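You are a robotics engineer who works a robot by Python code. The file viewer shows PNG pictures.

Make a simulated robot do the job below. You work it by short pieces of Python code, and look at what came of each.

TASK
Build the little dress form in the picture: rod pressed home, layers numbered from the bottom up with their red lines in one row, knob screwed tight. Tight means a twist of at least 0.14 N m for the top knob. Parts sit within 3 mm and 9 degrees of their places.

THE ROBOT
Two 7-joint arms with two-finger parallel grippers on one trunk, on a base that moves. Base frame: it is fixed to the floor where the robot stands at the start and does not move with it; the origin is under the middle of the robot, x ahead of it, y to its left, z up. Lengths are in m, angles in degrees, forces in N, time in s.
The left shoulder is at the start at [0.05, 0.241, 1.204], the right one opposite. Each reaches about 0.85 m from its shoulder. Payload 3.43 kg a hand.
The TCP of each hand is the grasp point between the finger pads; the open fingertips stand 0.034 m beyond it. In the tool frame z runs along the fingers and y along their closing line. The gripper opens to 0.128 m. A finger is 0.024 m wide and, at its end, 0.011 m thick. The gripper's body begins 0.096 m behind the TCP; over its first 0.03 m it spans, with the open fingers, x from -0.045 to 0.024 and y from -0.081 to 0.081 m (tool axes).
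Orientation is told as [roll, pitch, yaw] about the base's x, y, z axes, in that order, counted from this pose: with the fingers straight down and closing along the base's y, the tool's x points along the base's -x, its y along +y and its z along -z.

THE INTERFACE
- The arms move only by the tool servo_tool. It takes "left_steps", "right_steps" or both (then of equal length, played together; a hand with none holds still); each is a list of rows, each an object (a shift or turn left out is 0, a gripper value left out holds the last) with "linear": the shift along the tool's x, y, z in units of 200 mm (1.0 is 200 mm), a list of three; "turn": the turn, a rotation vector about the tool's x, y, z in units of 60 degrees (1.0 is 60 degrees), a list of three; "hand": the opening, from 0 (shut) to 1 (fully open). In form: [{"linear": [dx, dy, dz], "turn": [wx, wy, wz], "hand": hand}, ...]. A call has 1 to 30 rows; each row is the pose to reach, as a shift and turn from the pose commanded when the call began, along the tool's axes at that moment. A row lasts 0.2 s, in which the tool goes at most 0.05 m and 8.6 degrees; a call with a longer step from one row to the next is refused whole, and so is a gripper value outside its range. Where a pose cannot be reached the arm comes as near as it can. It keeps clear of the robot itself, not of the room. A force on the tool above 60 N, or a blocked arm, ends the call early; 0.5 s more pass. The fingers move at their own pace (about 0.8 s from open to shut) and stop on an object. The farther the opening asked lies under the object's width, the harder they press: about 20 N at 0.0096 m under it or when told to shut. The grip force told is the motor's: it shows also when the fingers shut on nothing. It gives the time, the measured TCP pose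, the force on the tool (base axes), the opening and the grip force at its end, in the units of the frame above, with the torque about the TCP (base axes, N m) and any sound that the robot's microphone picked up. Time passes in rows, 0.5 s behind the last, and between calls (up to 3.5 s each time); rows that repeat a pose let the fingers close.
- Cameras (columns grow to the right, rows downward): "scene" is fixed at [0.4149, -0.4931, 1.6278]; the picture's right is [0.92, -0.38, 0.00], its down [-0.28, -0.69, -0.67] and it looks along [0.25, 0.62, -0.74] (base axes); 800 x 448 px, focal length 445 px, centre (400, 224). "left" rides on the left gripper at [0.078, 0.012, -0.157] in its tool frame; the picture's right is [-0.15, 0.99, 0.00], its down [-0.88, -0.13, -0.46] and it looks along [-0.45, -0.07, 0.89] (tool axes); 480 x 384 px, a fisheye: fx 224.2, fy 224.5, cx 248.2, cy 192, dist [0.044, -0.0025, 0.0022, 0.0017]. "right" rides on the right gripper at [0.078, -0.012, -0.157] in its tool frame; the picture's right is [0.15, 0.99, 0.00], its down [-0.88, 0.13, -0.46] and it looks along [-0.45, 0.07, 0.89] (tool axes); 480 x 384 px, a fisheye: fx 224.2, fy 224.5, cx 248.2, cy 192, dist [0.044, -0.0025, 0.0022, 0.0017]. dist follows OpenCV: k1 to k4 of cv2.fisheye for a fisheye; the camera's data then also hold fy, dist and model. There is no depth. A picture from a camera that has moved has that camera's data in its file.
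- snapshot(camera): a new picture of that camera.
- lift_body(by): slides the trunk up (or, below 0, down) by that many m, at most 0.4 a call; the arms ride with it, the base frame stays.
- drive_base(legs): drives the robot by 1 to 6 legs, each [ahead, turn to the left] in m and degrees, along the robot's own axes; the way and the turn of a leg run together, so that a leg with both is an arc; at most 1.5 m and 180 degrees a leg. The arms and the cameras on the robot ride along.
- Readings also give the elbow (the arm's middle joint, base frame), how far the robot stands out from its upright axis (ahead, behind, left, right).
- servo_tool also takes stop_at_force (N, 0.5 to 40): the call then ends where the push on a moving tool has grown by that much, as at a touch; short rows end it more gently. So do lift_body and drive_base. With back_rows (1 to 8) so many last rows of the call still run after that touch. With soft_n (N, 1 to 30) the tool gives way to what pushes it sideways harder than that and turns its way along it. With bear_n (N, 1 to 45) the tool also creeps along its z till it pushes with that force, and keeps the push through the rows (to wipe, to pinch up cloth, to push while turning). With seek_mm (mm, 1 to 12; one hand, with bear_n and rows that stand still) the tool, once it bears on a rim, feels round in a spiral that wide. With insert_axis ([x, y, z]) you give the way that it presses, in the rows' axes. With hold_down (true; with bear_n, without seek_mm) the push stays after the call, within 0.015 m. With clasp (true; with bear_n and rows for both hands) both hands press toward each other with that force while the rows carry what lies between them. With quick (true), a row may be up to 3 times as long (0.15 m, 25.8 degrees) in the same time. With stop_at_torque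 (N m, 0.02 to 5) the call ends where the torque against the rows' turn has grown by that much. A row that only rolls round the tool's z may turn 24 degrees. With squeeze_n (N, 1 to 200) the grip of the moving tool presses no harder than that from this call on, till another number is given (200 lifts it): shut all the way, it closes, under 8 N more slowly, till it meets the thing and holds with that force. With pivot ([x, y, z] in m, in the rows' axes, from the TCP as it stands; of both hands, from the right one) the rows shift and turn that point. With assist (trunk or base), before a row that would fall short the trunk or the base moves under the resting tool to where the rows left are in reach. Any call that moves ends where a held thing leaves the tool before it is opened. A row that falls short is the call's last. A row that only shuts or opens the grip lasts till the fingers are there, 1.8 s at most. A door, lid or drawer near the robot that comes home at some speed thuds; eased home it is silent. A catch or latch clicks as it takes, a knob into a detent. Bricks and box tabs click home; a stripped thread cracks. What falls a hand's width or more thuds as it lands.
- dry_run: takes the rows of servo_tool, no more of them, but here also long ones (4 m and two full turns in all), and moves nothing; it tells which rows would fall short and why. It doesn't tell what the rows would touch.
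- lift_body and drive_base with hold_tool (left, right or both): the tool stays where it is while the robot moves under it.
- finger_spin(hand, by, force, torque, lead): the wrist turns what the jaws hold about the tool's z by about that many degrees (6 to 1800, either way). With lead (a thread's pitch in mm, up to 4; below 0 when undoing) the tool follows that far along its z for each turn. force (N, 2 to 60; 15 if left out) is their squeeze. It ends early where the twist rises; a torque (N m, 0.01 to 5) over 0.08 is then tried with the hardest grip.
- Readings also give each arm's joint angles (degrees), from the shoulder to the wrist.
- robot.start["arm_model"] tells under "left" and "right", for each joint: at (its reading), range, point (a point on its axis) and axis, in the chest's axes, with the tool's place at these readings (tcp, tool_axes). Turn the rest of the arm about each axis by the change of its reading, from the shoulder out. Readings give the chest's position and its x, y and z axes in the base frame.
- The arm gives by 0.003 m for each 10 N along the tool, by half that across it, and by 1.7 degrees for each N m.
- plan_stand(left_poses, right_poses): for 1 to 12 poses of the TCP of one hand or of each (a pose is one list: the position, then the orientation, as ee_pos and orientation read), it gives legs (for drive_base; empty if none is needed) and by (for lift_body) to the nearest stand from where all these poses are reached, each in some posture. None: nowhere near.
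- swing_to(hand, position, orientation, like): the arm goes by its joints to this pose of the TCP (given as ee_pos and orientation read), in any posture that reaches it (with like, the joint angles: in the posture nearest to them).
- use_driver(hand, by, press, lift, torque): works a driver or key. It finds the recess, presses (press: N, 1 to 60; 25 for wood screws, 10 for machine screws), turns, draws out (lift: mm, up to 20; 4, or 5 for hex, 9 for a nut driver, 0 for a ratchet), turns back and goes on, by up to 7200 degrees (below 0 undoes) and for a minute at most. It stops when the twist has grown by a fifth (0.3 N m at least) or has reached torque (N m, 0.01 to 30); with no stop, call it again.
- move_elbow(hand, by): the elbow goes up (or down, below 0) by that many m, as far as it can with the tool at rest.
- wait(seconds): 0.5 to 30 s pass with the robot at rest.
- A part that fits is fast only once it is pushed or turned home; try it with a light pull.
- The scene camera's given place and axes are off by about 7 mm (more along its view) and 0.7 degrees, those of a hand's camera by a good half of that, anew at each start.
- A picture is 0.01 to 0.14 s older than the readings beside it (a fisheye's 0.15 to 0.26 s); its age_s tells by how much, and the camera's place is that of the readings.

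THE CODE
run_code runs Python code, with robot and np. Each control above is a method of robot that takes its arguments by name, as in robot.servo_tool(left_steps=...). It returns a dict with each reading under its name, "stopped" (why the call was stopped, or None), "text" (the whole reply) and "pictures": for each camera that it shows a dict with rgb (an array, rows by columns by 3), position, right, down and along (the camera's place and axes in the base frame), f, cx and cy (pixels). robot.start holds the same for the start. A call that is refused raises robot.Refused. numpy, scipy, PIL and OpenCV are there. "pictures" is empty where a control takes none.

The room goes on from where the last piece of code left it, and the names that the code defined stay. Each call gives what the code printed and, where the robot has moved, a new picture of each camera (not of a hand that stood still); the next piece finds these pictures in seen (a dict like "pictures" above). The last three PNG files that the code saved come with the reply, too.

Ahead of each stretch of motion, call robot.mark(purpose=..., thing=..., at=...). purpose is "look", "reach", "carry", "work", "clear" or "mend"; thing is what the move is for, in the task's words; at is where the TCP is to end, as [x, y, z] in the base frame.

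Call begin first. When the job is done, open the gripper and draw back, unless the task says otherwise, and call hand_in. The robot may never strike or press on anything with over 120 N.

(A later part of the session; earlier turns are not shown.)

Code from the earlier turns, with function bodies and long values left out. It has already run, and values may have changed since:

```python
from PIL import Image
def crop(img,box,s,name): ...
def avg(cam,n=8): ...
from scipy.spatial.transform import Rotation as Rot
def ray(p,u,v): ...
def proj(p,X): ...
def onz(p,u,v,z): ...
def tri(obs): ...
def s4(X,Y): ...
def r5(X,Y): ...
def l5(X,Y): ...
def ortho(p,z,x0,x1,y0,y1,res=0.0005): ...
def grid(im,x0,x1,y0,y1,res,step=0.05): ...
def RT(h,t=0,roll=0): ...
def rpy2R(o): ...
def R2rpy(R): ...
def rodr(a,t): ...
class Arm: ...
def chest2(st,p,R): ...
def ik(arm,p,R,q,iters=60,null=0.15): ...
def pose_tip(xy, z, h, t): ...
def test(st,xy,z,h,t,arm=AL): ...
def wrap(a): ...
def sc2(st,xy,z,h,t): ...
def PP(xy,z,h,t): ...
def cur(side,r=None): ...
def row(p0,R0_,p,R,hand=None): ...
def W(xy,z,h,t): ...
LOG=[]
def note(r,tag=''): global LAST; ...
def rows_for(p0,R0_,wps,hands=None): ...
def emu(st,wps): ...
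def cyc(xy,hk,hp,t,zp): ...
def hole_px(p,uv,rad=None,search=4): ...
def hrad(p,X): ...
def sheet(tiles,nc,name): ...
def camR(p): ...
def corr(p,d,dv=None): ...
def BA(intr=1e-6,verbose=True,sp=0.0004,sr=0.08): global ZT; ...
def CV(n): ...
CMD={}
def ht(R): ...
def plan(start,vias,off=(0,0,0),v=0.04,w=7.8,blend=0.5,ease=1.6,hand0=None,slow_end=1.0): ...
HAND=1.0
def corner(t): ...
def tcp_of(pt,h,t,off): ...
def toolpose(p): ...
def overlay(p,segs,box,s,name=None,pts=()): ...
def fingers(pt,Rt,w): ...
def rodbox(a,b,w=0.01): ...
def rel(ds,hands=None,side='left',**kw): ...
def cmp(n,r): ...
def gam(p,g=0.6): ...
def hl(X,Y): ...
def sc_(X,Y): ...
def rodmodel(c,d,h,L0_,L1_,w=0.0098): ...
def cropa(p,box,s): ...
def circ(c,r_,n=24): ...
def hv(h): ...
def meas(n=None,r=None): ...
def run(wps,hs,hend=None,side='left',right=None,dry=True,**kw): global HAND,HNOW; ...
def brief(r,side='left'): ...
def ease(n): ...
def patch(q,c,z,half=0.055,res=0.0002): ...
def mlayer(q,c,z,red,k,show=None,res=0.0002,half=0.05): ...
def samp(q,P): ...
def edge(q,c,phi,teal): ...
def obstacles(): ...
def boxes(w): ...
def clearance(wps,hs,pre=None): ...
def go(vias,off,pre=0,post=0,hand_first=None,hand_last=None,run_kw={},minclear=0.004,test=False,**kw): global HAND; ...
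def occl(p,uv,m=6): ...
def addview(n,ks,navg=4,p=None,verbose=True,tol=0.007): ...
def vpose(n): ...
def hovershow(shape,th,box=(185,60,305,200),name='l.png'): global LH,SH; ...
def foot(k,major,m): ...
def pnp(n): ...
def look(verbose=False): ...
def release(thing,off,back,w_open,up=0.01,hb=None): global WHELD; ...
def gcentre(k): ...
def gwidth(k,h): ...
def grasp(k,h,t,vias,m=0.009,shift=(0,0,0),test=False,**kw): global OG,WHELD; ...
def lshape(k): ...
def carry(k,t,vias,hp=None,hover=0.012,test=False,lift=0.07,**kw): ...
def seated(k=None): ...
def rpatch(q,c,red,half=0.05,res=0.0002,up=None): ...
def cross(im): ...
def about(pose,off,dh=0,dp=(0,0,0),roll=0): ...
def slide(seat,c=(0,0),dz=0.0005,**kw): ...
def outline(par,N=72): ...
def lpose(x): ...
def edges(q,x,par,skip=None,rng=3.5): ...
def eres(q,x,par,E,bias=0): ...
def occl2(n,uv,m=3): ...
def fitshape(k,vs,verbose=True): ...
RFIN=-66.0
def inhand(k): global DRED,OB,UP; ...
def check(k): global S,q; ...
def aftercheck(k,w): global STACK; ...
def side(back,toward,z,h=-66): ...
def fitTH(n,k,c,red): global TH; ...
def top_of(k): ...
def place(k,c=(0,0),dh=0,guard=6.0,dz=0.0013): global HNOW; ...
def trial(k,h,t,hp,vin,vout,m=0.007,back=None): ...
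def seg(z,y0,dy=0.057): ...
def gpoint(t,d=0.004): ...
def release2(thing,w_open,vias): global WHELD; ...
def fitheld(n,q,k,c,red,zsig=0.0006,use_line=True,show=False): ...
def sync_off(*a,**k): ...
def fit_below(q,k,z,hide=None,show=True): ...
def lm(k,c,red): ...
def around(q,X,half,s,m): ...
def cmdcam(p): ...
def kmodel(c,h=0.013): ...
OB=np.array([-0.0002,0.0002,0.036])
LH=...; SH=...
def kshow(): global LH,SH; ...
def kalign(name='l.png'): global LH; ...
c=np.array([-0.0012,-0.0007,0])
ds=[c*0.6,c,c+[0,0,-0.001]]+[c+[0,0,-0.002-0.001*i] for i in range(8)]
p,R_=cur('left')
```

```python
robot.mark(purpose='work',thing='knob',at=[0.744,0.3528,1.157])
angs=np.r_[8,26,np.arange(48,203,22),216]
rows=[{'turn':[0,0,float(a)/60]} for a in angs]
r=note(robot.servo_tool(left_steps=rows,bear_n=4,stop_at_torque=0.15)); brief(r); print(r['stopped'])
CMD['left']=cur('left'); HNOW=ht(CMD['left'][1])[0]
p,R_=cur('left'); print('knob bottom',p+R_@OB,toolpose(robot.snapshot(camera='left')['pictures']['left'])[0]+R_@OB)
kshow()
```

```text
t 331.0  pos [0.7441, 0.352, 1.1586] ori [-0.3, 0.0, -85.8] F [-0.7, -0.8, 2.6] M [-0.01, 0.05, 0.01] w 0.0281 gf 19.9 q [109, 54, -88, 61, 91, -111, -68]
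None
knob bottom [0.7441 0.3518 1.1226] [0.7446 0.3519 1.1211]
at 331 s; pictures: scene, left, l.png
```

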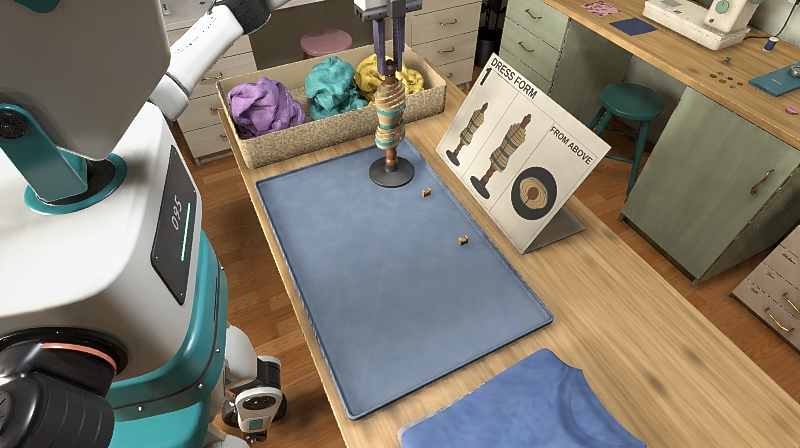

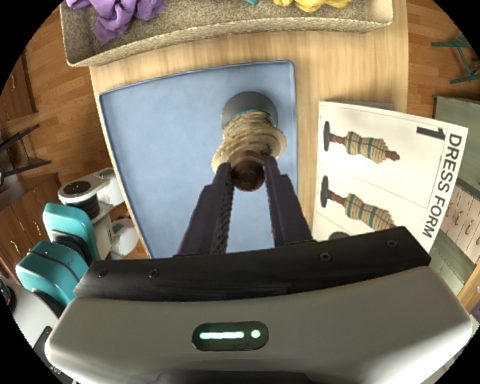

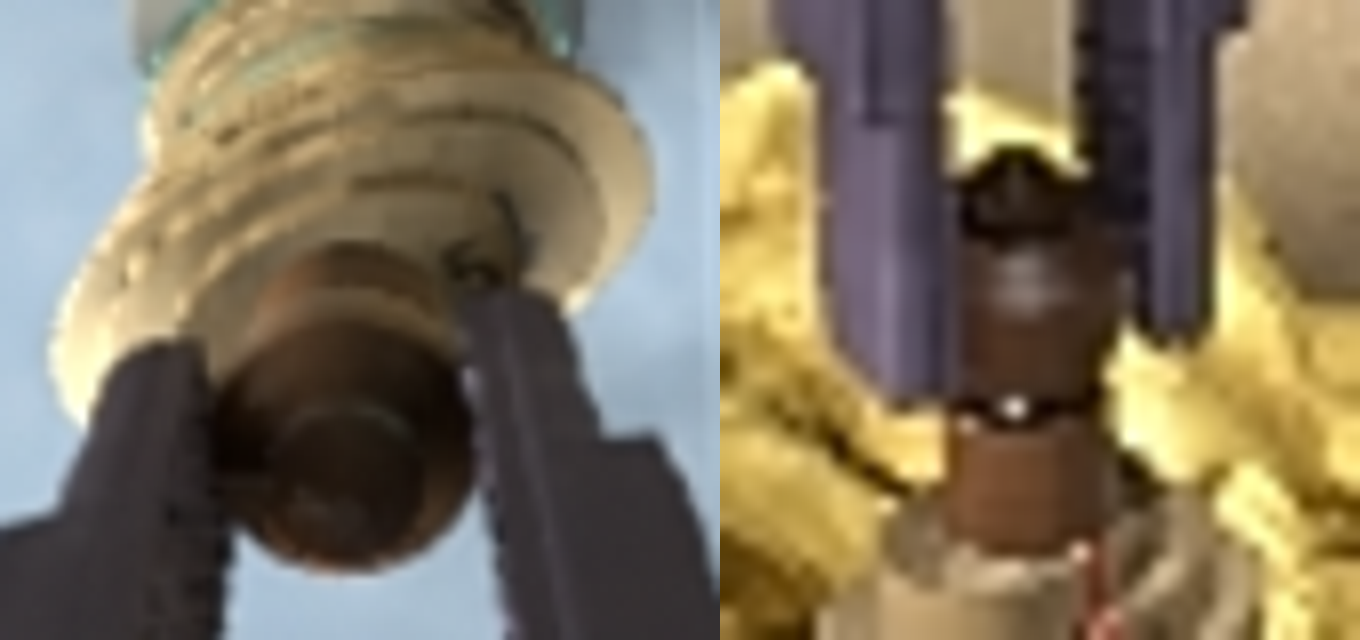

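```python
SA=SH
r=note(robot.finger_spin(hand='left',by=720,force=12,torque=0.21,lead=1.0)); brief(r); print(r['text'][-400:])
LH,_,_=avg('left',6); SH,_,_=avg('scene',8)
Image.fromarray(np.hstack([cropa(SA,(376,52,406,92),16),cropa(SH,(376,52,406,92),16),cropa(LH,(205,120,295,200),8)])).save('l.png')
```

```text
t 397.6  pos [0.7431, 0.3508, 1.1545] ori [-0.1, 0.1, 177.3] F [0.21, 0.07, 0.3] M [-0.01, -0.04, -0.01] w 0.0438 gf 0.1 q [102, 54, -75, 62, 84, -115, -164]
    ['fingers rolled: 597.0', 'strokes: 10']
: 0.1
right_joint angles: [106.4, 106.9, -83.0, 124.8, -80.6, 111.4, -115.9]
right_elbow: [0.0407, -0.5448, 1.2027]
trunk travel left (down, up): [-0.393, 0.008]
robot x, y, heading: [0.1572, -0.0138, -10.5]
stands out: [0.614, 0.28, 0.545, 0.601]
chest position: [0.1554, -0.0144, 1.2186]
chest axes: [[0.9841, -0.1774, 0.0], [0.1774, 0.9841, 0.0], [0.0, 0.0, 1.0]]
fingers rolled: 597.0
strokes: 10
at 398 s; pictures: scene, left, l.png
```

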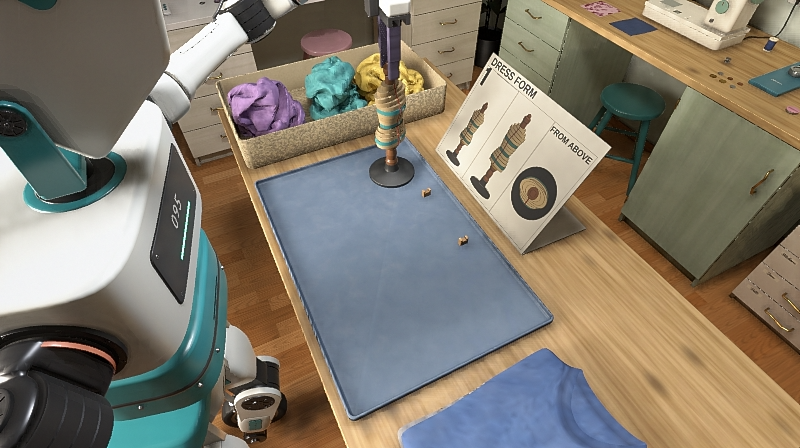

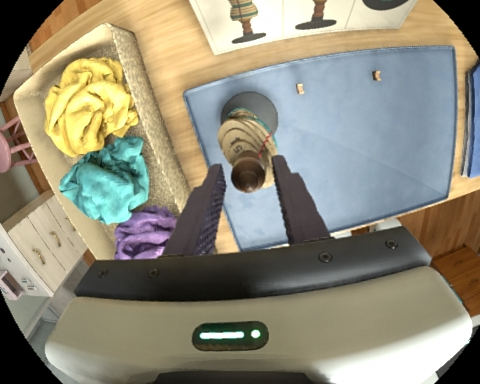

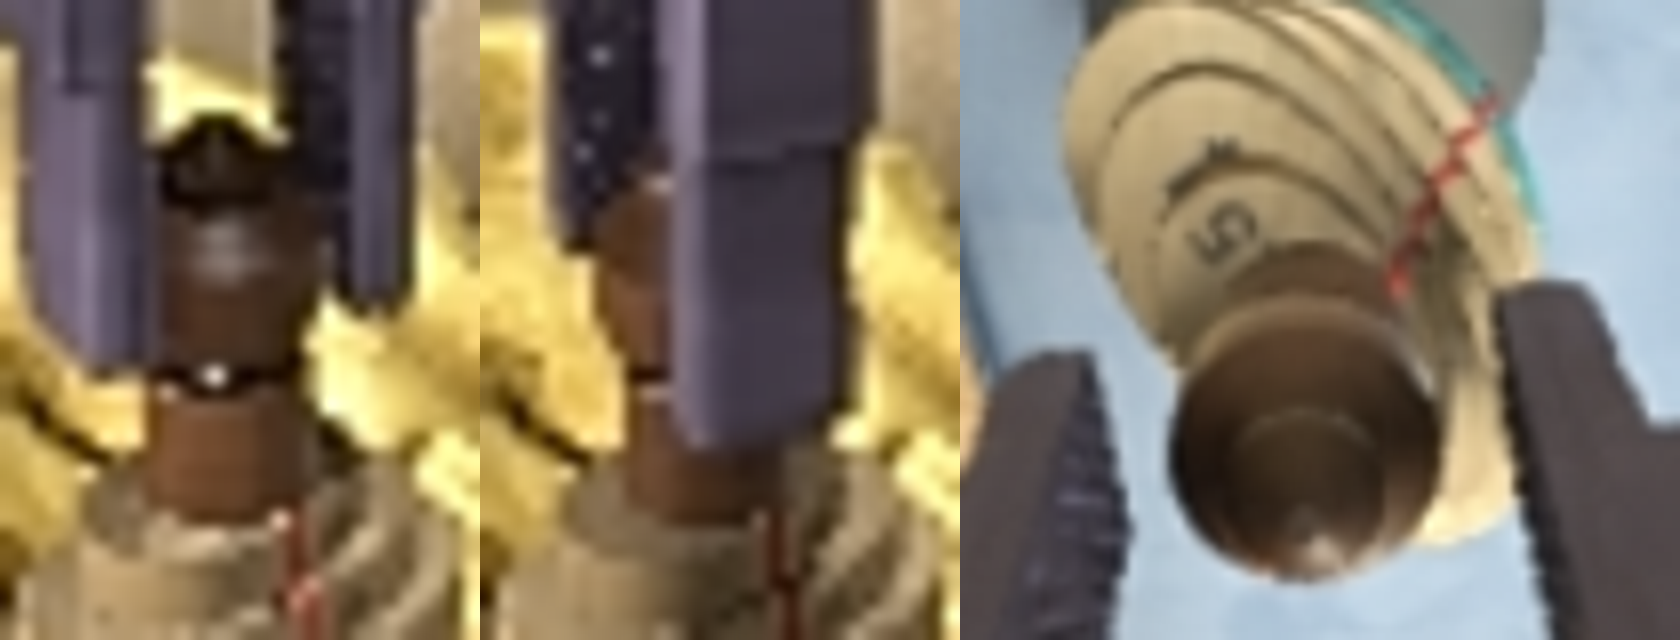

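```python
p1,R1_=cur('left'); p2,R2_=toolpose(LH); print(p1,p2,R2rpy(R2_))
CMD['left']=((p1+p2)/2,Rot.from_matrix([R1_,R2_]).mean().as_matrix()); HNOW=-182.7
q=cmdcam(LH); pc,Rc=CMD['left']; A=pc[:2]
m=lm(15,np.r_[A,top_of(15)],RFIN)+lm(14,np.r_[A,top_of(14)],RFIN)+lm(13,np.r_[A,top_of(13)],RFIN)
b=np.r_[A,1.121]; m+=[(circ(b,0.0135),(255,255,0)),(circ(b+[0,0,0.013],0.015),(255,255,0)),(circ(b+[0,0,0.0306],0.002),(0,255,255)),(circ([*A,1.0975],0.012),(0,255,0))]
overlay(gam(q,0.75),m,(210,110,290,200),12,'l.png');
```

```text
[0.7431 0.3508 1.1545] [0.7436 0.3523 1.1543] [ -0.1566   0.0282 177.1383]
at 398 s; pictures: l.png
```

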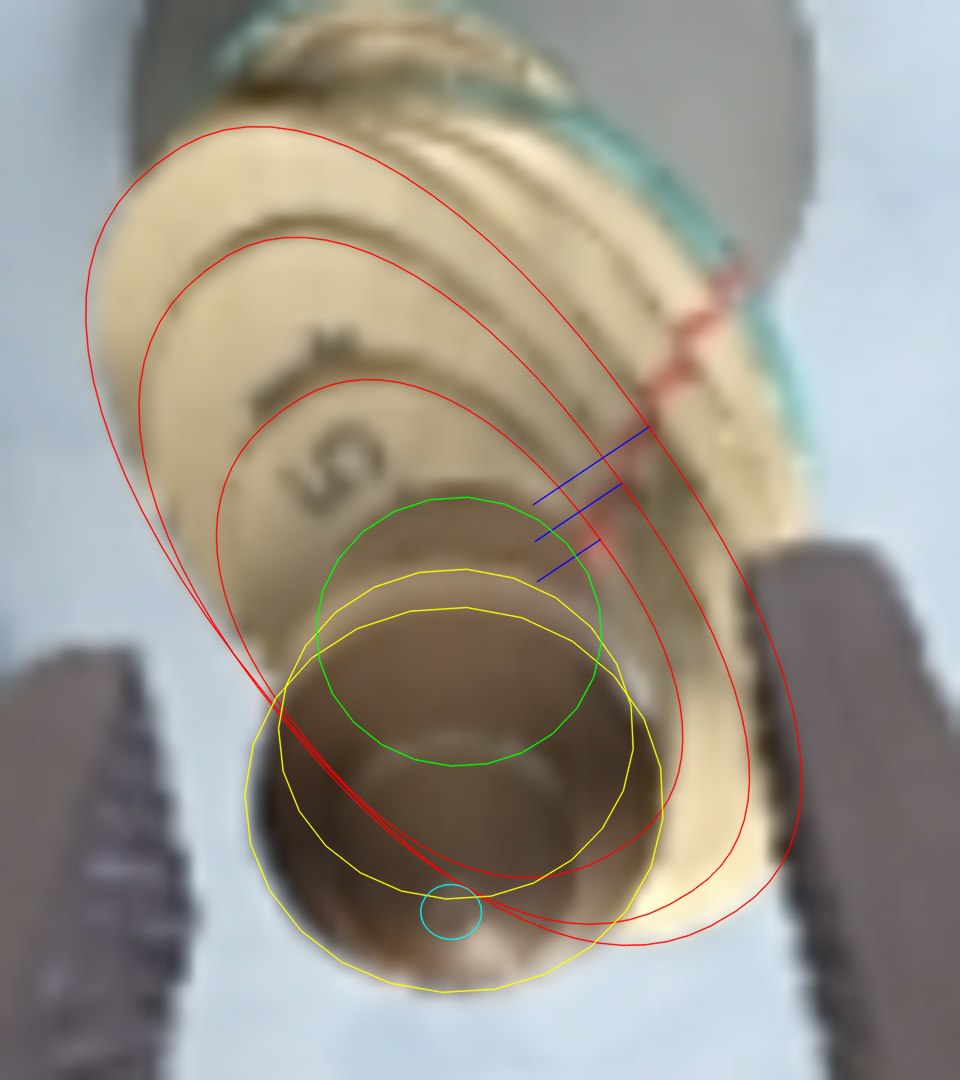

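```python
def roll_rows(a0,a1,n=None):
    n=n or int(np.ceil(abs(a1-a0)/23.0))+1; s=np.r_[0.5,np.ones(n-2),0.5]; s=np.cumsum(s)/s.sum(); return a0+(a1-a0)*s
def back_and_grip(dh,shift=(0,0,0),sq=8):
    global HNOW
    P0=CMD['left']; an=roll_rows(0,dh); sh=np.array(shift,float); Z=np.zeros(3)
    wps=[about(P0,Z,a,sh*a/dh) for a in an]; hs=[0.33]*len(wps)
    return run([P0]*(HAND<0.2)+wps+[wps[-1]],[0.33]*(HAND<0.2)+hs+[0],HNOW+dh,run_side if False else 'left',squeeze_n=sq)
def stroke(dh,down=0.001,tq=0.08):
    P0=CMD['left']; an=roll_rows(0,-dh); Z=np.zeros(3)
    wps=[about(P0,Z,a,(0,0,-down*a/-dh)) for a in an]
    r=run(wps+[wps[-1]]*2,None,HNOW-dh,stop_at_torque=tq)
    return r
HAND=0.34
robot.mark(purpose='work',thing='knob',at=[0.744,0.351,1.155])
r=back_and_grip(317,(0.0004,-0.0002,0.0015))
if r: r=stroke(245,0.0012)
def kview():
    global LH,SH
    LH,_,_=avg('left',6); SH,_,_=avg('scene',10)
    return cropa(SH,(376,52,406,92),16)
KS=[cropa(SA,(376,52,406,92),16),kview()]; Image.fromarray(np.hstack(KS)).save('l.png')
```

```text
t 402.3  pos [0.7433, 0.3512, 1.1575] ori [-0.1, -0.2, 134.4] F [0.7, 1.0, 0.8] M [0.03, -0.02, -0.02] w 0.029 gf 7.8 q [103, 54, -78, 62, 86, -113, 152]
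t 405.1  pos [0.7444, 0.3528, 1.1561] ori [-0.1, 0.1, -110.9] F [-0.66, 0.71, 0.13] M [0.02, 0.0, 0.03] w 0.0285 gf 6.5 q [106, 54, -82, 62, 88, -112, -92]
at 405 s; pictures: scene, left, l.png
```

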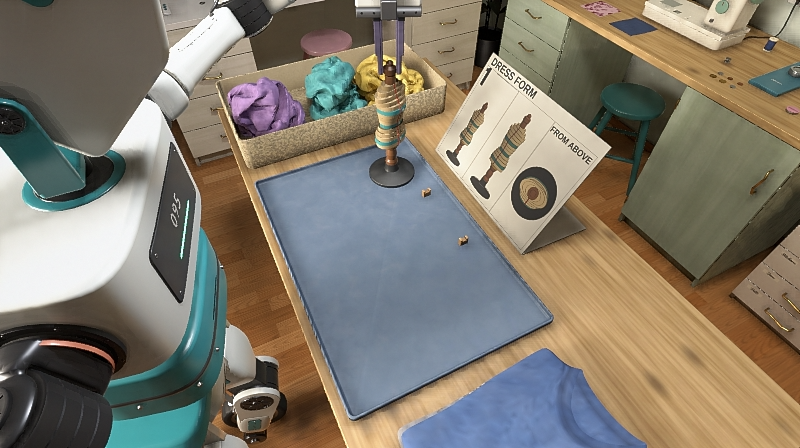

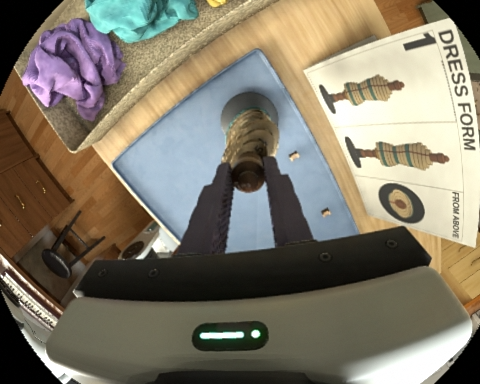

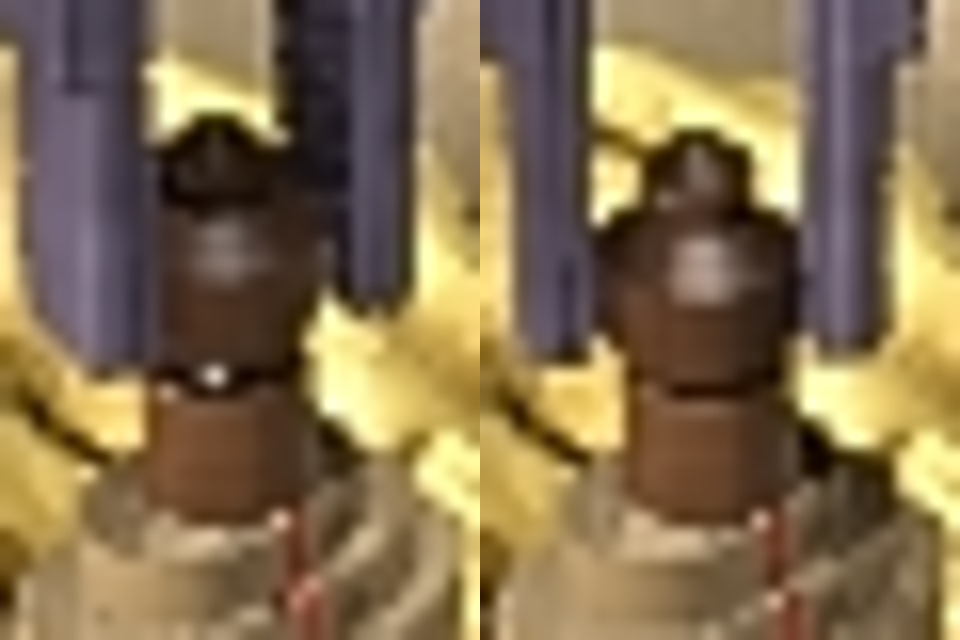

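```python
for i in range(3):
    r=back_and_grip(135-HNOW,(0,0,0.0003))
    if not r: break
    r=stroke(280,0.001)
    if not r or r['stopped'] or abs(r['left_moment'][2])>0.07: break
print(r['text'][-260:] if r else None, HNOW)
KS.append(kview()); Image.fromarray(np.hstack(KS)).save('l.png')
```

```text
t 409.7  pos [0.7443, 0.3516, 1.1569] ori [0.0, -0.1, 134.8] F [-0.3, 0.3, -0.8] M [-0.02, 0.0, 0.03] w 0.0291 gf 7.5 q [104, 54, -80, 62, 87, -113, 152]
t 413.2  pos [0.7447, 0.3519, 1.1557] ori [-0.2, 0.2, -145.1] F [0.16, 1.93, 2.69] M [0.06, -0.02, 0.02] w 0.0291 gf 8.3 q [105, 54, -82, 62, 88, -112, -126]
t 418.4  pos [0.7445, 0.351, 1.1565] ori [-0.2, -0.3, 135.0] F [-0.4, 0.9, -0.4] M [-0.03, -0.01, 0.02] w 0.0288 gf 8.1 q [107, 54, -84, 62, 89, -112, 153]
t 420.2 STOP pos [0.7447, 0.3514, 1.1562] ori [0.0, 0.3, 34.5] F [-0.3, 1.0, -0.4] M [0.04, 0.01, -0.01] w 0.0293 gf 8.4 q [106, 54, -83, 62, 89, -112, 52]
    ['stopped in row 7 (left hand): the torque grew by the amount asked; the commanded pose is now the measured one']
0.28, 0.544, 0.6]
chest position: [0.1555, -0.0136, 1.2229]
chest axes: [[0.9841, -0.1774, 0.0001], [0.1774, 0.9841, -0.0001], [-0.0001, 0.0001, 1.0]]
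stopped in row 7 (left hand): the torque grew by the amount asked; the commanded pose is now the measured one -145.0
at 420 s; pictures: scene, left, l.png
```

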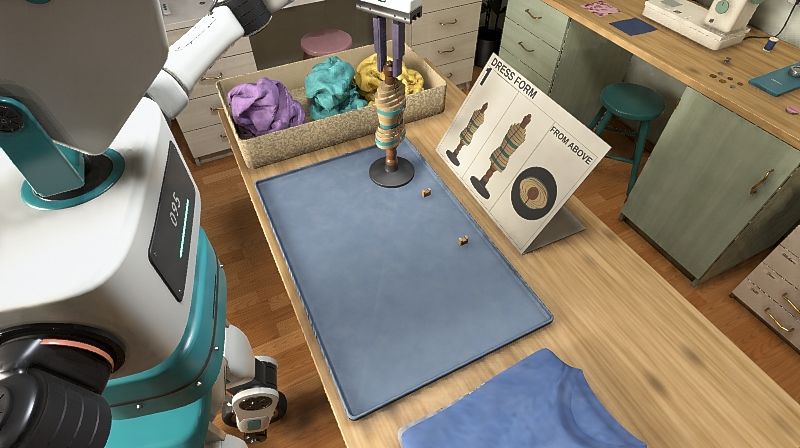

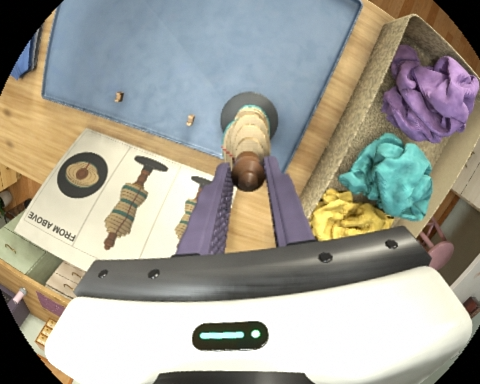

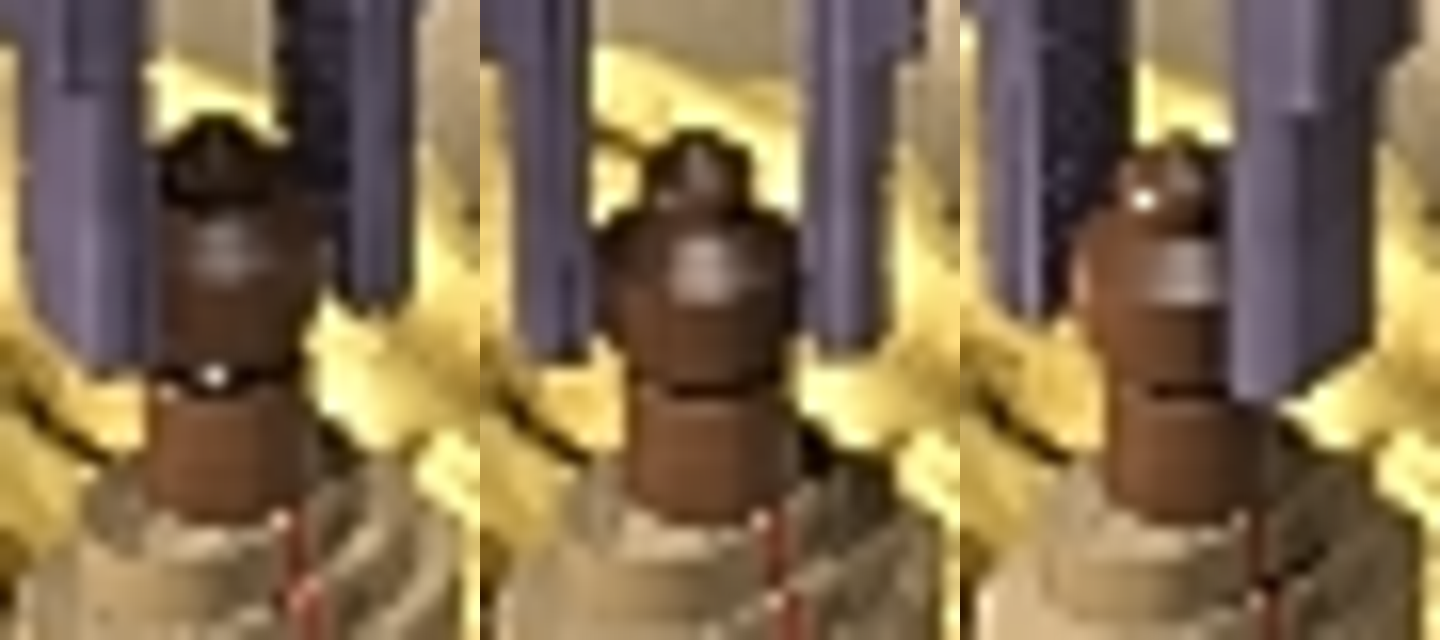

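```python
print(cur('left'))
print(CMD['left'], HNOW, HAND)
```

```text
(array([0.7447, 0.3514, 1.1562]), array([[-0.8241, -0.5664, -0.0043],
       [-0.5664,  0.8241, -0.003 ],
       [ 0.0052,  0.    , -1.    ]]))
(array([0.7437, 0.3513, 1.1543]), array([[ 0.7061, -0.7081,  0.0024],
       [-0.7081, -0.7061,  0.0008],
       [ 0.0011, -0.0022, -1.    ]])) -145.0 0
at 420 s; pictures: none, as the robot has not moved
```

```python
for tag,r in LOG[-6:]:
    print(r['time'], r['stopped'], r['left_ee_pos'], r['left_orientation'], r['left_ft_force'], r.get('left_mean force'), r['left_moment'], r['left_width'], r['left_gripper_force'])
print(LOG[-1][1]['text'])
PRE_S,_,_=avg('scene',10); PRE_L,_,_=avg('left',6)
Image.fromarray(np.hstack([cropa(PRE_S,(340,30,450,200),5), cropa(PRE_L,(150,60,350,230),5)])).save('a.png')
```

```text
402.3 None [0.7433, 0.3512, 1.1575] [-0.1, -0.2, 134.4] [0.7, 1.0, 0.8] None [0.03, -0.02, -0.02] 0.029 7.8
405.1 None [0.7444, 0.3528, 1.1561] [-0.1, 0.1, -110.9] [0.2, 1.0, -0.8] [-0.66, 0.71, 0.13] [0.02, 0.0, 0.03] 0.0285 6.5
409.7 None [0.7443, 0.3516, 1.1569] [0.0, -0.1, 134.8] [-0.3, 0.3, -0.8] None [-0.02, 0.0, 0.03] 0.0291 7.5
413.2 None [0.7447, 0.3519, 1.1557] [-0.2, 0.2, -145.1] [0.1, 3.3, 3.3] [0.16, 1.93, 2.69] [0.06, -0.02, 0.02] 0.0291 8.3
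418.4 None [0.7445, 0.351, 1.1565] [-0.2, -0.3, 135.0] [-0.4, 0.9, -0.4] None [-0.03, -0.01, 0.02] 0.0288 8.1
420.2 stopped in row 7 (left hand): the torque grew by the amount asked; the commanded pose is now the measured one [0.7447, 0.3514, 1.1562] [0.0, 0.3, 34.5] [-0.3, 1.0, -0.4] None [0.04, 0.01, -0.01] 0.0293 8.4
time: 420.2
left_ee_pos: [0.7447, 0.3514, 1.1562]
left_orientation: [0.0, 0.3, 34.5]
left_ft_force: [-0.3, 1.0, -0.4]
left_moment: [0.04, 0.01, -0.01]
left_width: 0.0293
left_gripper_force: 8.4
left_joint angles: [106.2, 54.8, -83.4, 62.0, 89.3, -112.0, 52.4]
left_elbow: [0.4741, 0.4205, 1.2777]
right_ee_pos: [0.3183, -0.5205, 1.0767]
right_orientation: [-0.2, 0.0, -55.0]
right_ft_force: [0.0, -0.9, 0.5]
right_moment: [0.02, -0.02, 0.01]
right_width: 0.128
right_gripper_force: 0.1
right_joint angles: [104.2, 107.2, -82.0, 125.0, -80.8, 110.0, -116.2]
right_elbow: [0.0371, -0.5414, 1.2071]
left joints allow a turn about the tool's z of: [220.0, -120.0]
trunk travel left (down, up): [-0.392, 0.009]
robot x, y, heading: [0.1572, -0.0138, -10.5]
stands out: [0.578, 0.28, 0.544, 0.6]
chest position: [0.1555, -0.0136, 1.2229]
chest axes: [[0.9841, -0.1774, 0.0001], [0.1774, 0.9841, -0.0001], [-0.0001, 0.0001, 1.0]]
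stopped in row 7 (left hand): the torque grew by the amount asked; the commanded pose is now the measured one
at 420 s; pictures: a.png
```

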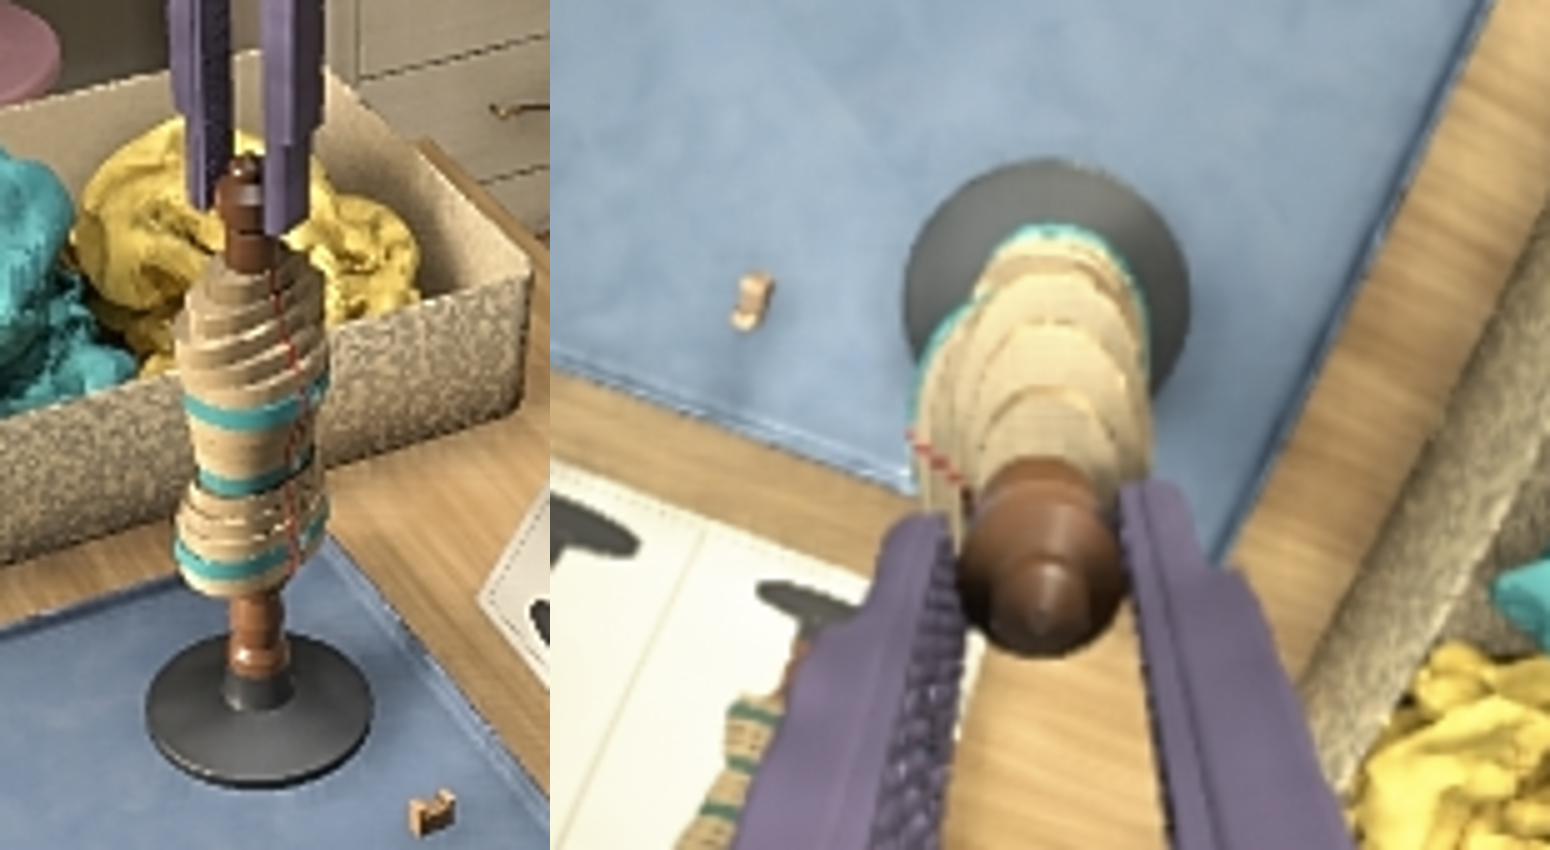

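```python
CMD['left']=cur('left'); HNOW=34.5
robot.mark(purpose='work',thing='knob',at=[0.7447,0.3514,1.155])
rows=[{'hand':0},{'hand':0}]+[{'turn':[0,0,2.0*(i+1)/60],'hand':0} for i in range(13)]
rows+=[rows[-1]]*2
r=note(robot.servo_tool(left_steps=rows,squeeze_n=200,bear_n=7,stop_at_torque=0.2))
brief(r); print(r['stopped'])
CMD['left']=cur('left'); HNOW=r['left_orientation'][2]
S1,_,_=avg('scene',10); L1,_,_=avg('left',6)
Image.fromarray(np.hstack([cropa(PRE_S,(340,30,450,200),5), cropa(S1,(340,30,450,200),5)])).save('a.png')
```

```text
t 426.5  pos [0.7422, 0.3529, 1.1528] ori [0.0, -0.1, 9.1] F [-0.27, 1.17, 6.75] M [0.02, 0.01, 0.11] w 0.0286 gf 18.5 q [105, 55, -82, 63, 88, -111, 27]
None
at 427 s; pictures: scene, left, a.png
```

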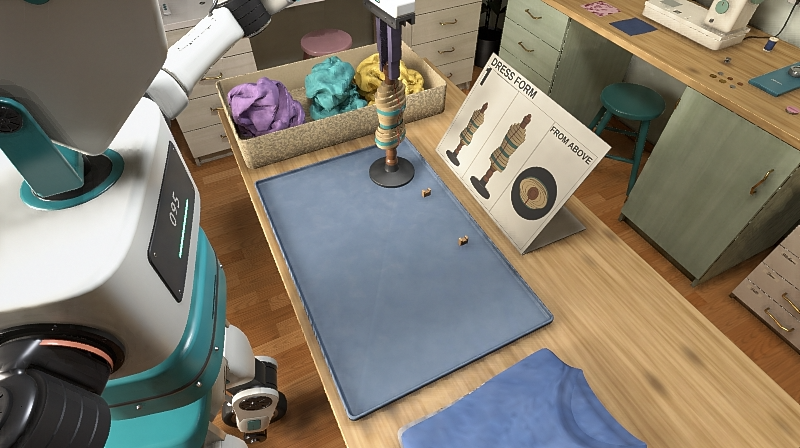

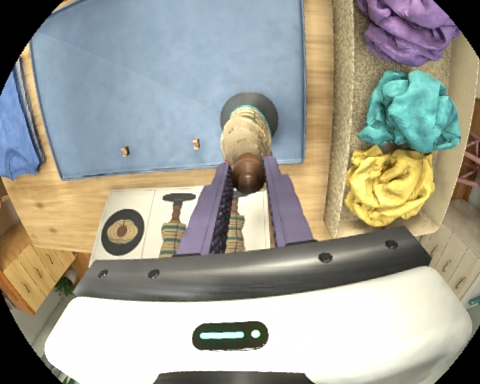

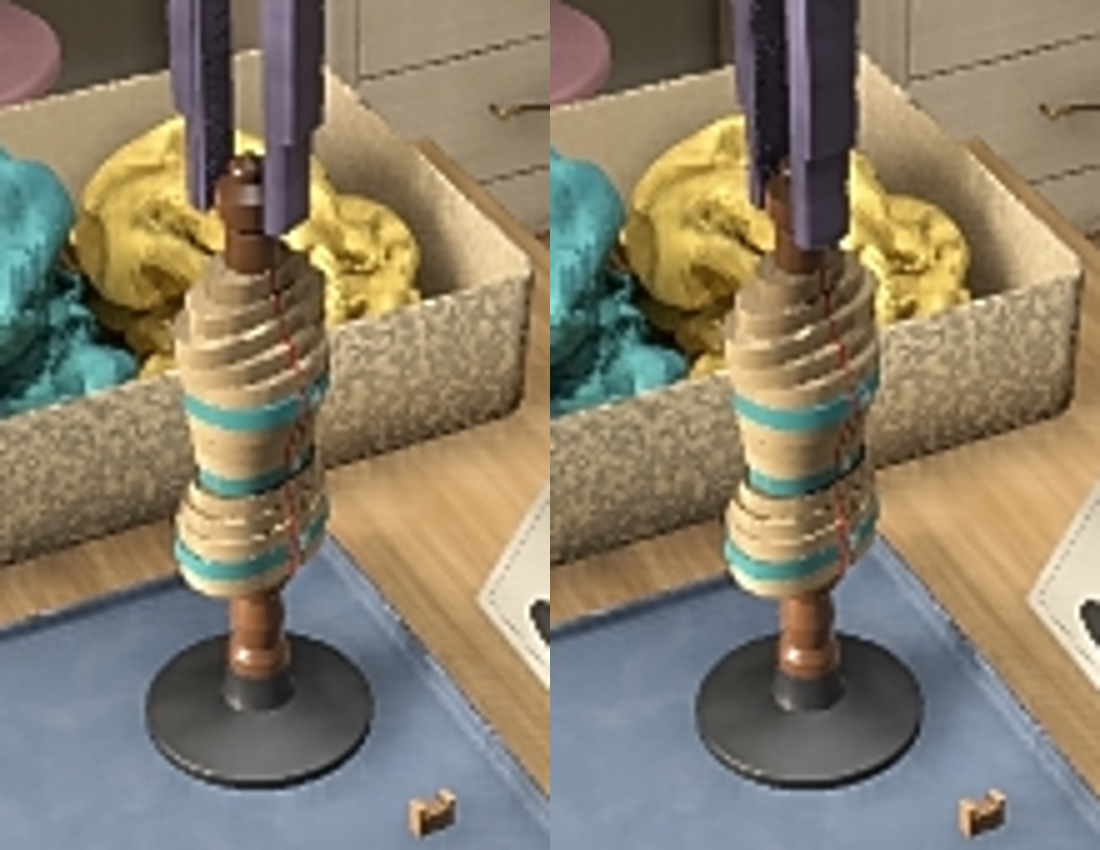

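```python
robot.mark(purpose='work',thing='knob',at=[0.7425,0.3528,1.153])
rows=[{'turn':[0,0,2.5*(i+1)/60],'hand':0} for i in range(10)]
rows+=[rows[-1]]*2
r=note(robot.servo_tool(left_steps=rows,bear_n=7,stop_at_torque=0.16))
brief(r); print(r['stopped'])
CMD['left']=cur('left'); HNOW=r['left_orientation'][2]
S2,_,_=avg('scene',10); L2,_,_=avg('left',6)
Image.fromarray(np.hstack([cropa(PRE_S,(340,30,450,200),5), cropa(S2,(340,30,450,200),5)])).save('a.png')
```

```text
t 430.7  pos [0.7437, 0.3516, 1.1499] ori [-0.2, 0.0, -16.0] F [-1.08, 1.78, 7.4] M [0.09, 0.0, 0.21] w 0.0281 gf 18.4 q [104, 55, -80, 63, 87, -112, 2]
None
at 431 s; pictures: scene, left, a.png
```

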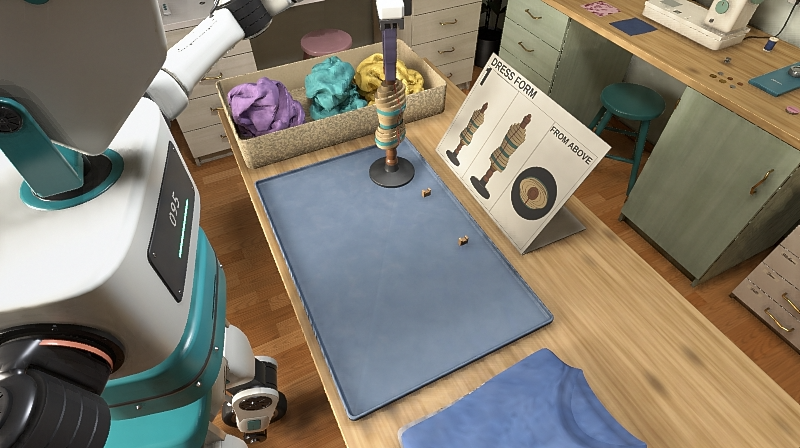

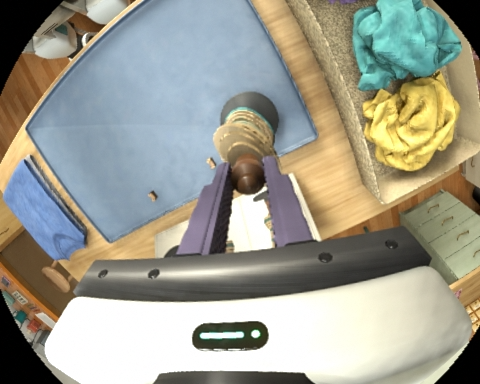

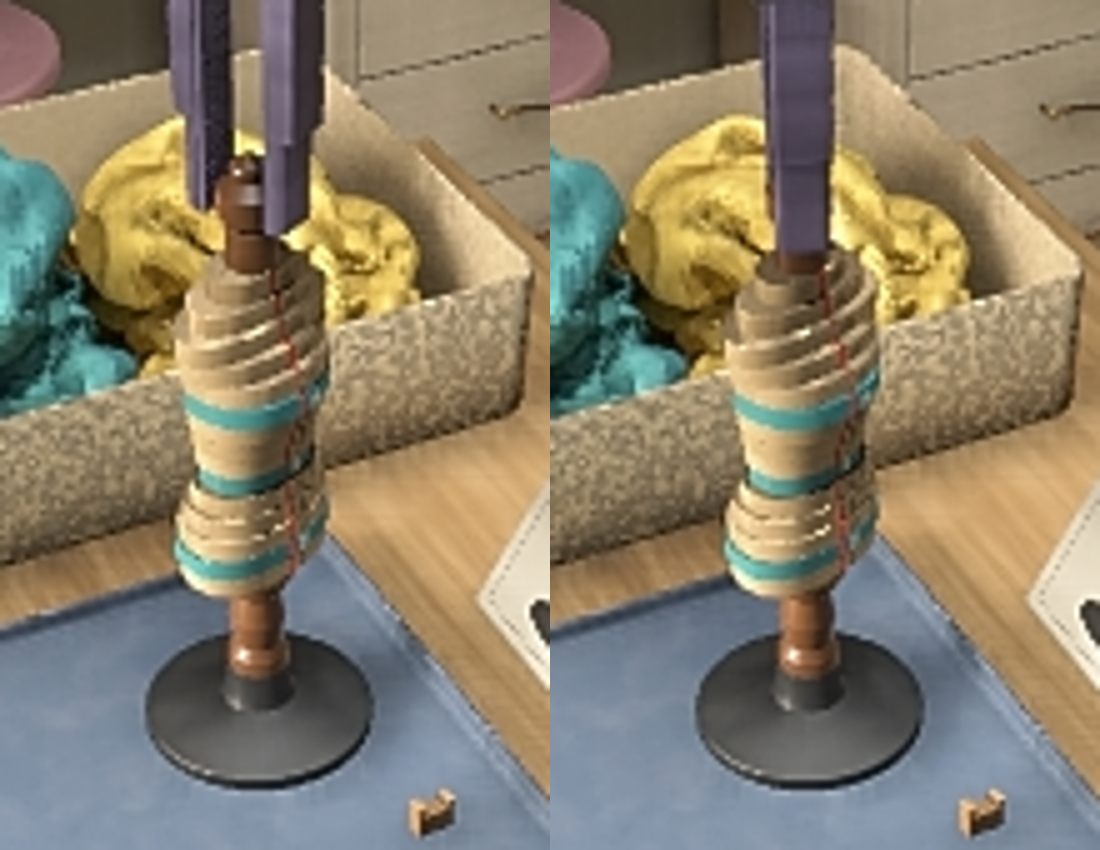

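```python
print(LOG[-1][1]['text'][:600])
s=robot.snapshot(camera='left'); print([k for k in s.keys()], s['text'][:300])
for tag,r in LOG[-40:]:
    print(r['time'], r['left_ee_pos'], r['left_width'], r['left_gripper_force'], r['left_moment'])
Image.fromarray(np.hstack([cropa(PRE_L,(205,130,295,210),6),cropa(L1,(205,130,295,210),6),cropa(L2,(205,130,295,210),6)])).save('a.png')
```

```text
time: 430.7
left_ee_pos: [0.7437, 0.3516, 1.1499]
left_orientation: [-0.2, 0.0, -16.0]
left_ft_force: [-1.2, 2.6, 7.7]
left_mean force: [-1.08, 1.78, 7.4]
left_moment: [0.09, 0.0, 0.21]
left_width: 0.0281
left_gripper_force: 18.4
left_joint angles: [104.0, 55.2, -80.8, 63.0, 87.8, -112.1, 2.3]
left_elbow: [0.4723, 0.4189, 1.2732]
right_ee_pos: [0.3178, -0.5207, 1.0768]
right_orientation: [-0.1, -0.1, -55.0]
right_ft_force: [-0.5, -1.3, 0.7]
right_mean force: [0.02, -0.02, 0.07]
right_moment: [0.0, -0.01, 0.01]
right_width: 0.128
right_gripper_force: 0.1
right_joint angles: [104.2, 107.2, -82.0
['stopped', 'text', 'taken', 'pictures'] taken
235.8 [0.7428, 0.3502, 1.1787] 0.0747 20.0 [0.0, 0.01, -0.03]
238.1 [0.7442, 0.3518, 1.1306] 0.0747 20.2 [-0.08, 0.11, -0.01]
239.6 [0.7445, 0.3514, 1.0789] 0.0747 20.4 [-0.02, 0.08, 0.02]
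241.4 [0.7282, 0.3907, 1.1076] 0.0938 0.0 [0.03, -0.01, 0.01]
245.4 [0.4763, 0.4003, 0.8595] 0.0498 19.3 [0.0, -0.01, -0.01]
249.3 [0.7442, 0.3507, 1.1781] 0.0498 19.3 [-0.03, 0.0, 0.01]
251.8 [0.7443, 0.3524, 1.1305] 0.0498 19.5 [-0.01, 0.0, 0.01]
253.3 [0.7453, 0.352, 1.0903] 0.0498 19.7 [0.02, -0.01, -0.02]
255.3 [0.6893, 0.3267, 1.114] 0.0698 0.0 [0.02, 0.01, -0.02]
259.4 [0.6359, 0.0541, 0.8615] 0.0431 20.4 [0.0, -0.01, 0.02]
264.7 [0.7415, 0.3525, 1.1793] 0.0431 19.9 [0.01, 0.02, -0.02]
268.4 [0.7436, 0.3529, 1.0992] 0.0431 19.7 [-0.07, 0.02, -0.02]
270.5 [0.6886, 0.33, 1.1241] 0.0619 0.1 [0.02, -0.03, 0.01]
276.1 [0.5196, -0.1835, 0.86] 0.0709 20.5 [0.01, 0.0, 0.02]
280.8 [0.7418, 0.3552, 1.1789] 0.0709 20.0 [0.01, 0.03, 0.01]
284.1 [0.7427, 0.3544, 1.1113] 0.0709 20.5 [0.04, -0.01, -0.03]
286.1 [0.7643, 0.3082, 1.1389] 0.0897 0.0 [-0.01, -0.02, 0.02]
290.2 [0.6823, 0.132, 0.8601] 0.0291 19.8 [0.03, 0.0, 0.01]
295.4 [0.7422, 0.3562, 1.1792] 0.0291 19.6 [-0.02, -0.02, 0.0]
298.4 [0.7415, 0.3527, 1.1232] 0.0291 20.0 [0.0, 0.0, -0.01]
300.3 [0.7014, 0.3345, 1.1516] 0.0499 0.0 [0.01, 0.01, 0.01]
306.8 [0.4535, -0.1527, 0.8654] 0.024 20.3 [0.02, 0.0, -0.02]
311.3 [0.7427, 0.3523, 1.185] 0.024 19.8 [0.01, 0.02, 0.04]
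313.9 [0.7445, 0.3531, 1.1389] 0.024 20.2 [0.01, 0.01, 0.0]
315.7 [0.7034, 0.3331, 1.1608] 0.0482 0.0 [0.02, -0.01, -0.01]
318.7 [0.5628, 0.4095, 0.862] 0.0482 0.1 [0.0, 0.01, 0.03]
319.7 [0.5628, 0.4094, 0.8603] 0.0281 20.1 [0.01, 0.01, 0.01]
323.1 [0.7417, 0.3519, 1.1744] 0.0281 20.4 [0.03, -0.01, 0.02]
325.2 [0.7461, 0.353, 1.1661] 0.0281 19.5 [0.01, 0.03, 0.01]
328.2 [0.7427, 0.3525, 1.1587] 0.0281 20.1 [0.01, 0.02, -0.02]
331.0 [0.7441, 0.352, 1.1586] 0.0281 19.9 [-0.01, 0.05, 0.01]
397.6 [0.7431, 0.3508, 1.1545] 0.0438 0.1 [-0.01, -0.04, -0.01]
402.3 [0.7433, 0.3512, 1.1575] 0.029 7.8 [0.03, -0.02, -0.02]
405.1 [0.7444, 0.3528, 1.1561] 0.0285 6.5 [0.02, 0.0, 0.03]
409.7 [0.7443, 0.3516, 1.1569] 0.0291 7.5 [-0.02, 0.0, 0.03]
413.2 [0.7447, 0.3519, 1.1557] 0.0291 8.3 [0.06, -0.02, 0.02]
418.4 [0.7445, 0.351, 1.1565] 0.0288 8.1 [-0.03, -0.01, 0.02]
420.2 [0.7447, 0.3514, 1.1562] 0.0293 8.4 [0.04, 0.01, -0.01]
426.5 [0.7422, 0.3529, 1.1528] 0.0286 18.5 [0.02, 0.01, 0.11]
430.7 [0.7437, 0.3516, 1.1499] 0.0281 18.4 [0.09, 0.0, 0.21]
at 431 s; pictures: a.png
```

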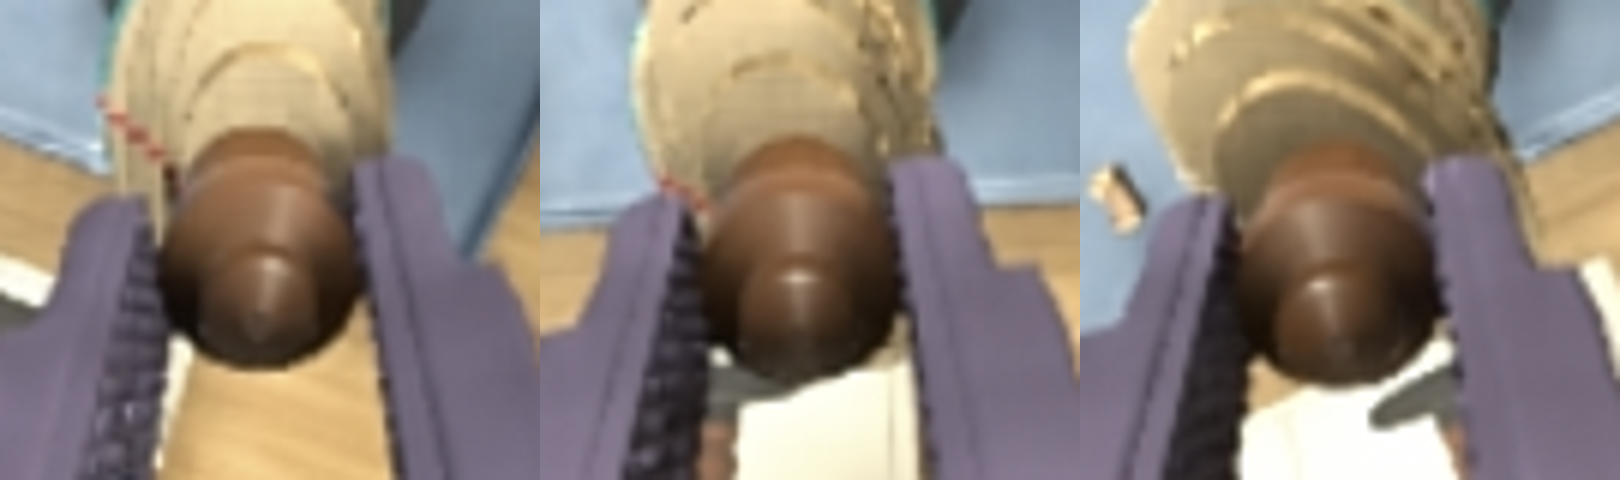

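```python
CMD['left']=cur('left'); HNOW=-16.0
p0,R0=CMD['left']
b=hv(164)
# smooth arc: first mostly up, then back toward the robot
P=[p0, p0+np.array([0,0,0.05]), p0+0.05*b+np.array([0,0,0.06]), p0+0.17*b+np.array([0,0,0.06])]
def bez(s): return (1-s)**3*P[0]+3*(1-s)**2*s*P[1]+3*(1-s)*s*s*P[2]+s**3*P[3]
ss=np.linspace(0,1,400); pts=np.array([bez(s) for s in ss]); L=np.r_[0,np.cumsum(np.linalg.norm(np.diff(pts,axis=0),axis=1))]
n=9; u=np.arange(1,n+1)/n; e=u*u*(3-2*u)
wps=[(p0,R0)]+[(bez(np.interp(x*L[-1],L,ss)),R0) for x in e]
hs=[0.45]+[0.45]*n
robot.mark(purpose='clear',thing='knob',at=[float(x) for x in P[3]])
r=run(wps,hs,-16.0)
S3,_,_=avg('scene',12); L3,_,_=avg('left',8)
Image.fromarray(np.hstack([cropa(PRE_S,(340,30,450,200),6), cropa(S3,(340,30,450,200),6)])).save('a.png')
```

```text
t 434.7  pos [0.5831, 0.3995, 1.206] ori [-0.2, 0.2, -16.4] F [0.5, 0.3, 0.8] M [0.02, 0.05, 0.01] w 0.0571 gf 0.1 q [167, 75, -138, 95, 108, -115, 9]
at 435 s; pictures: scene, left, a.png
```

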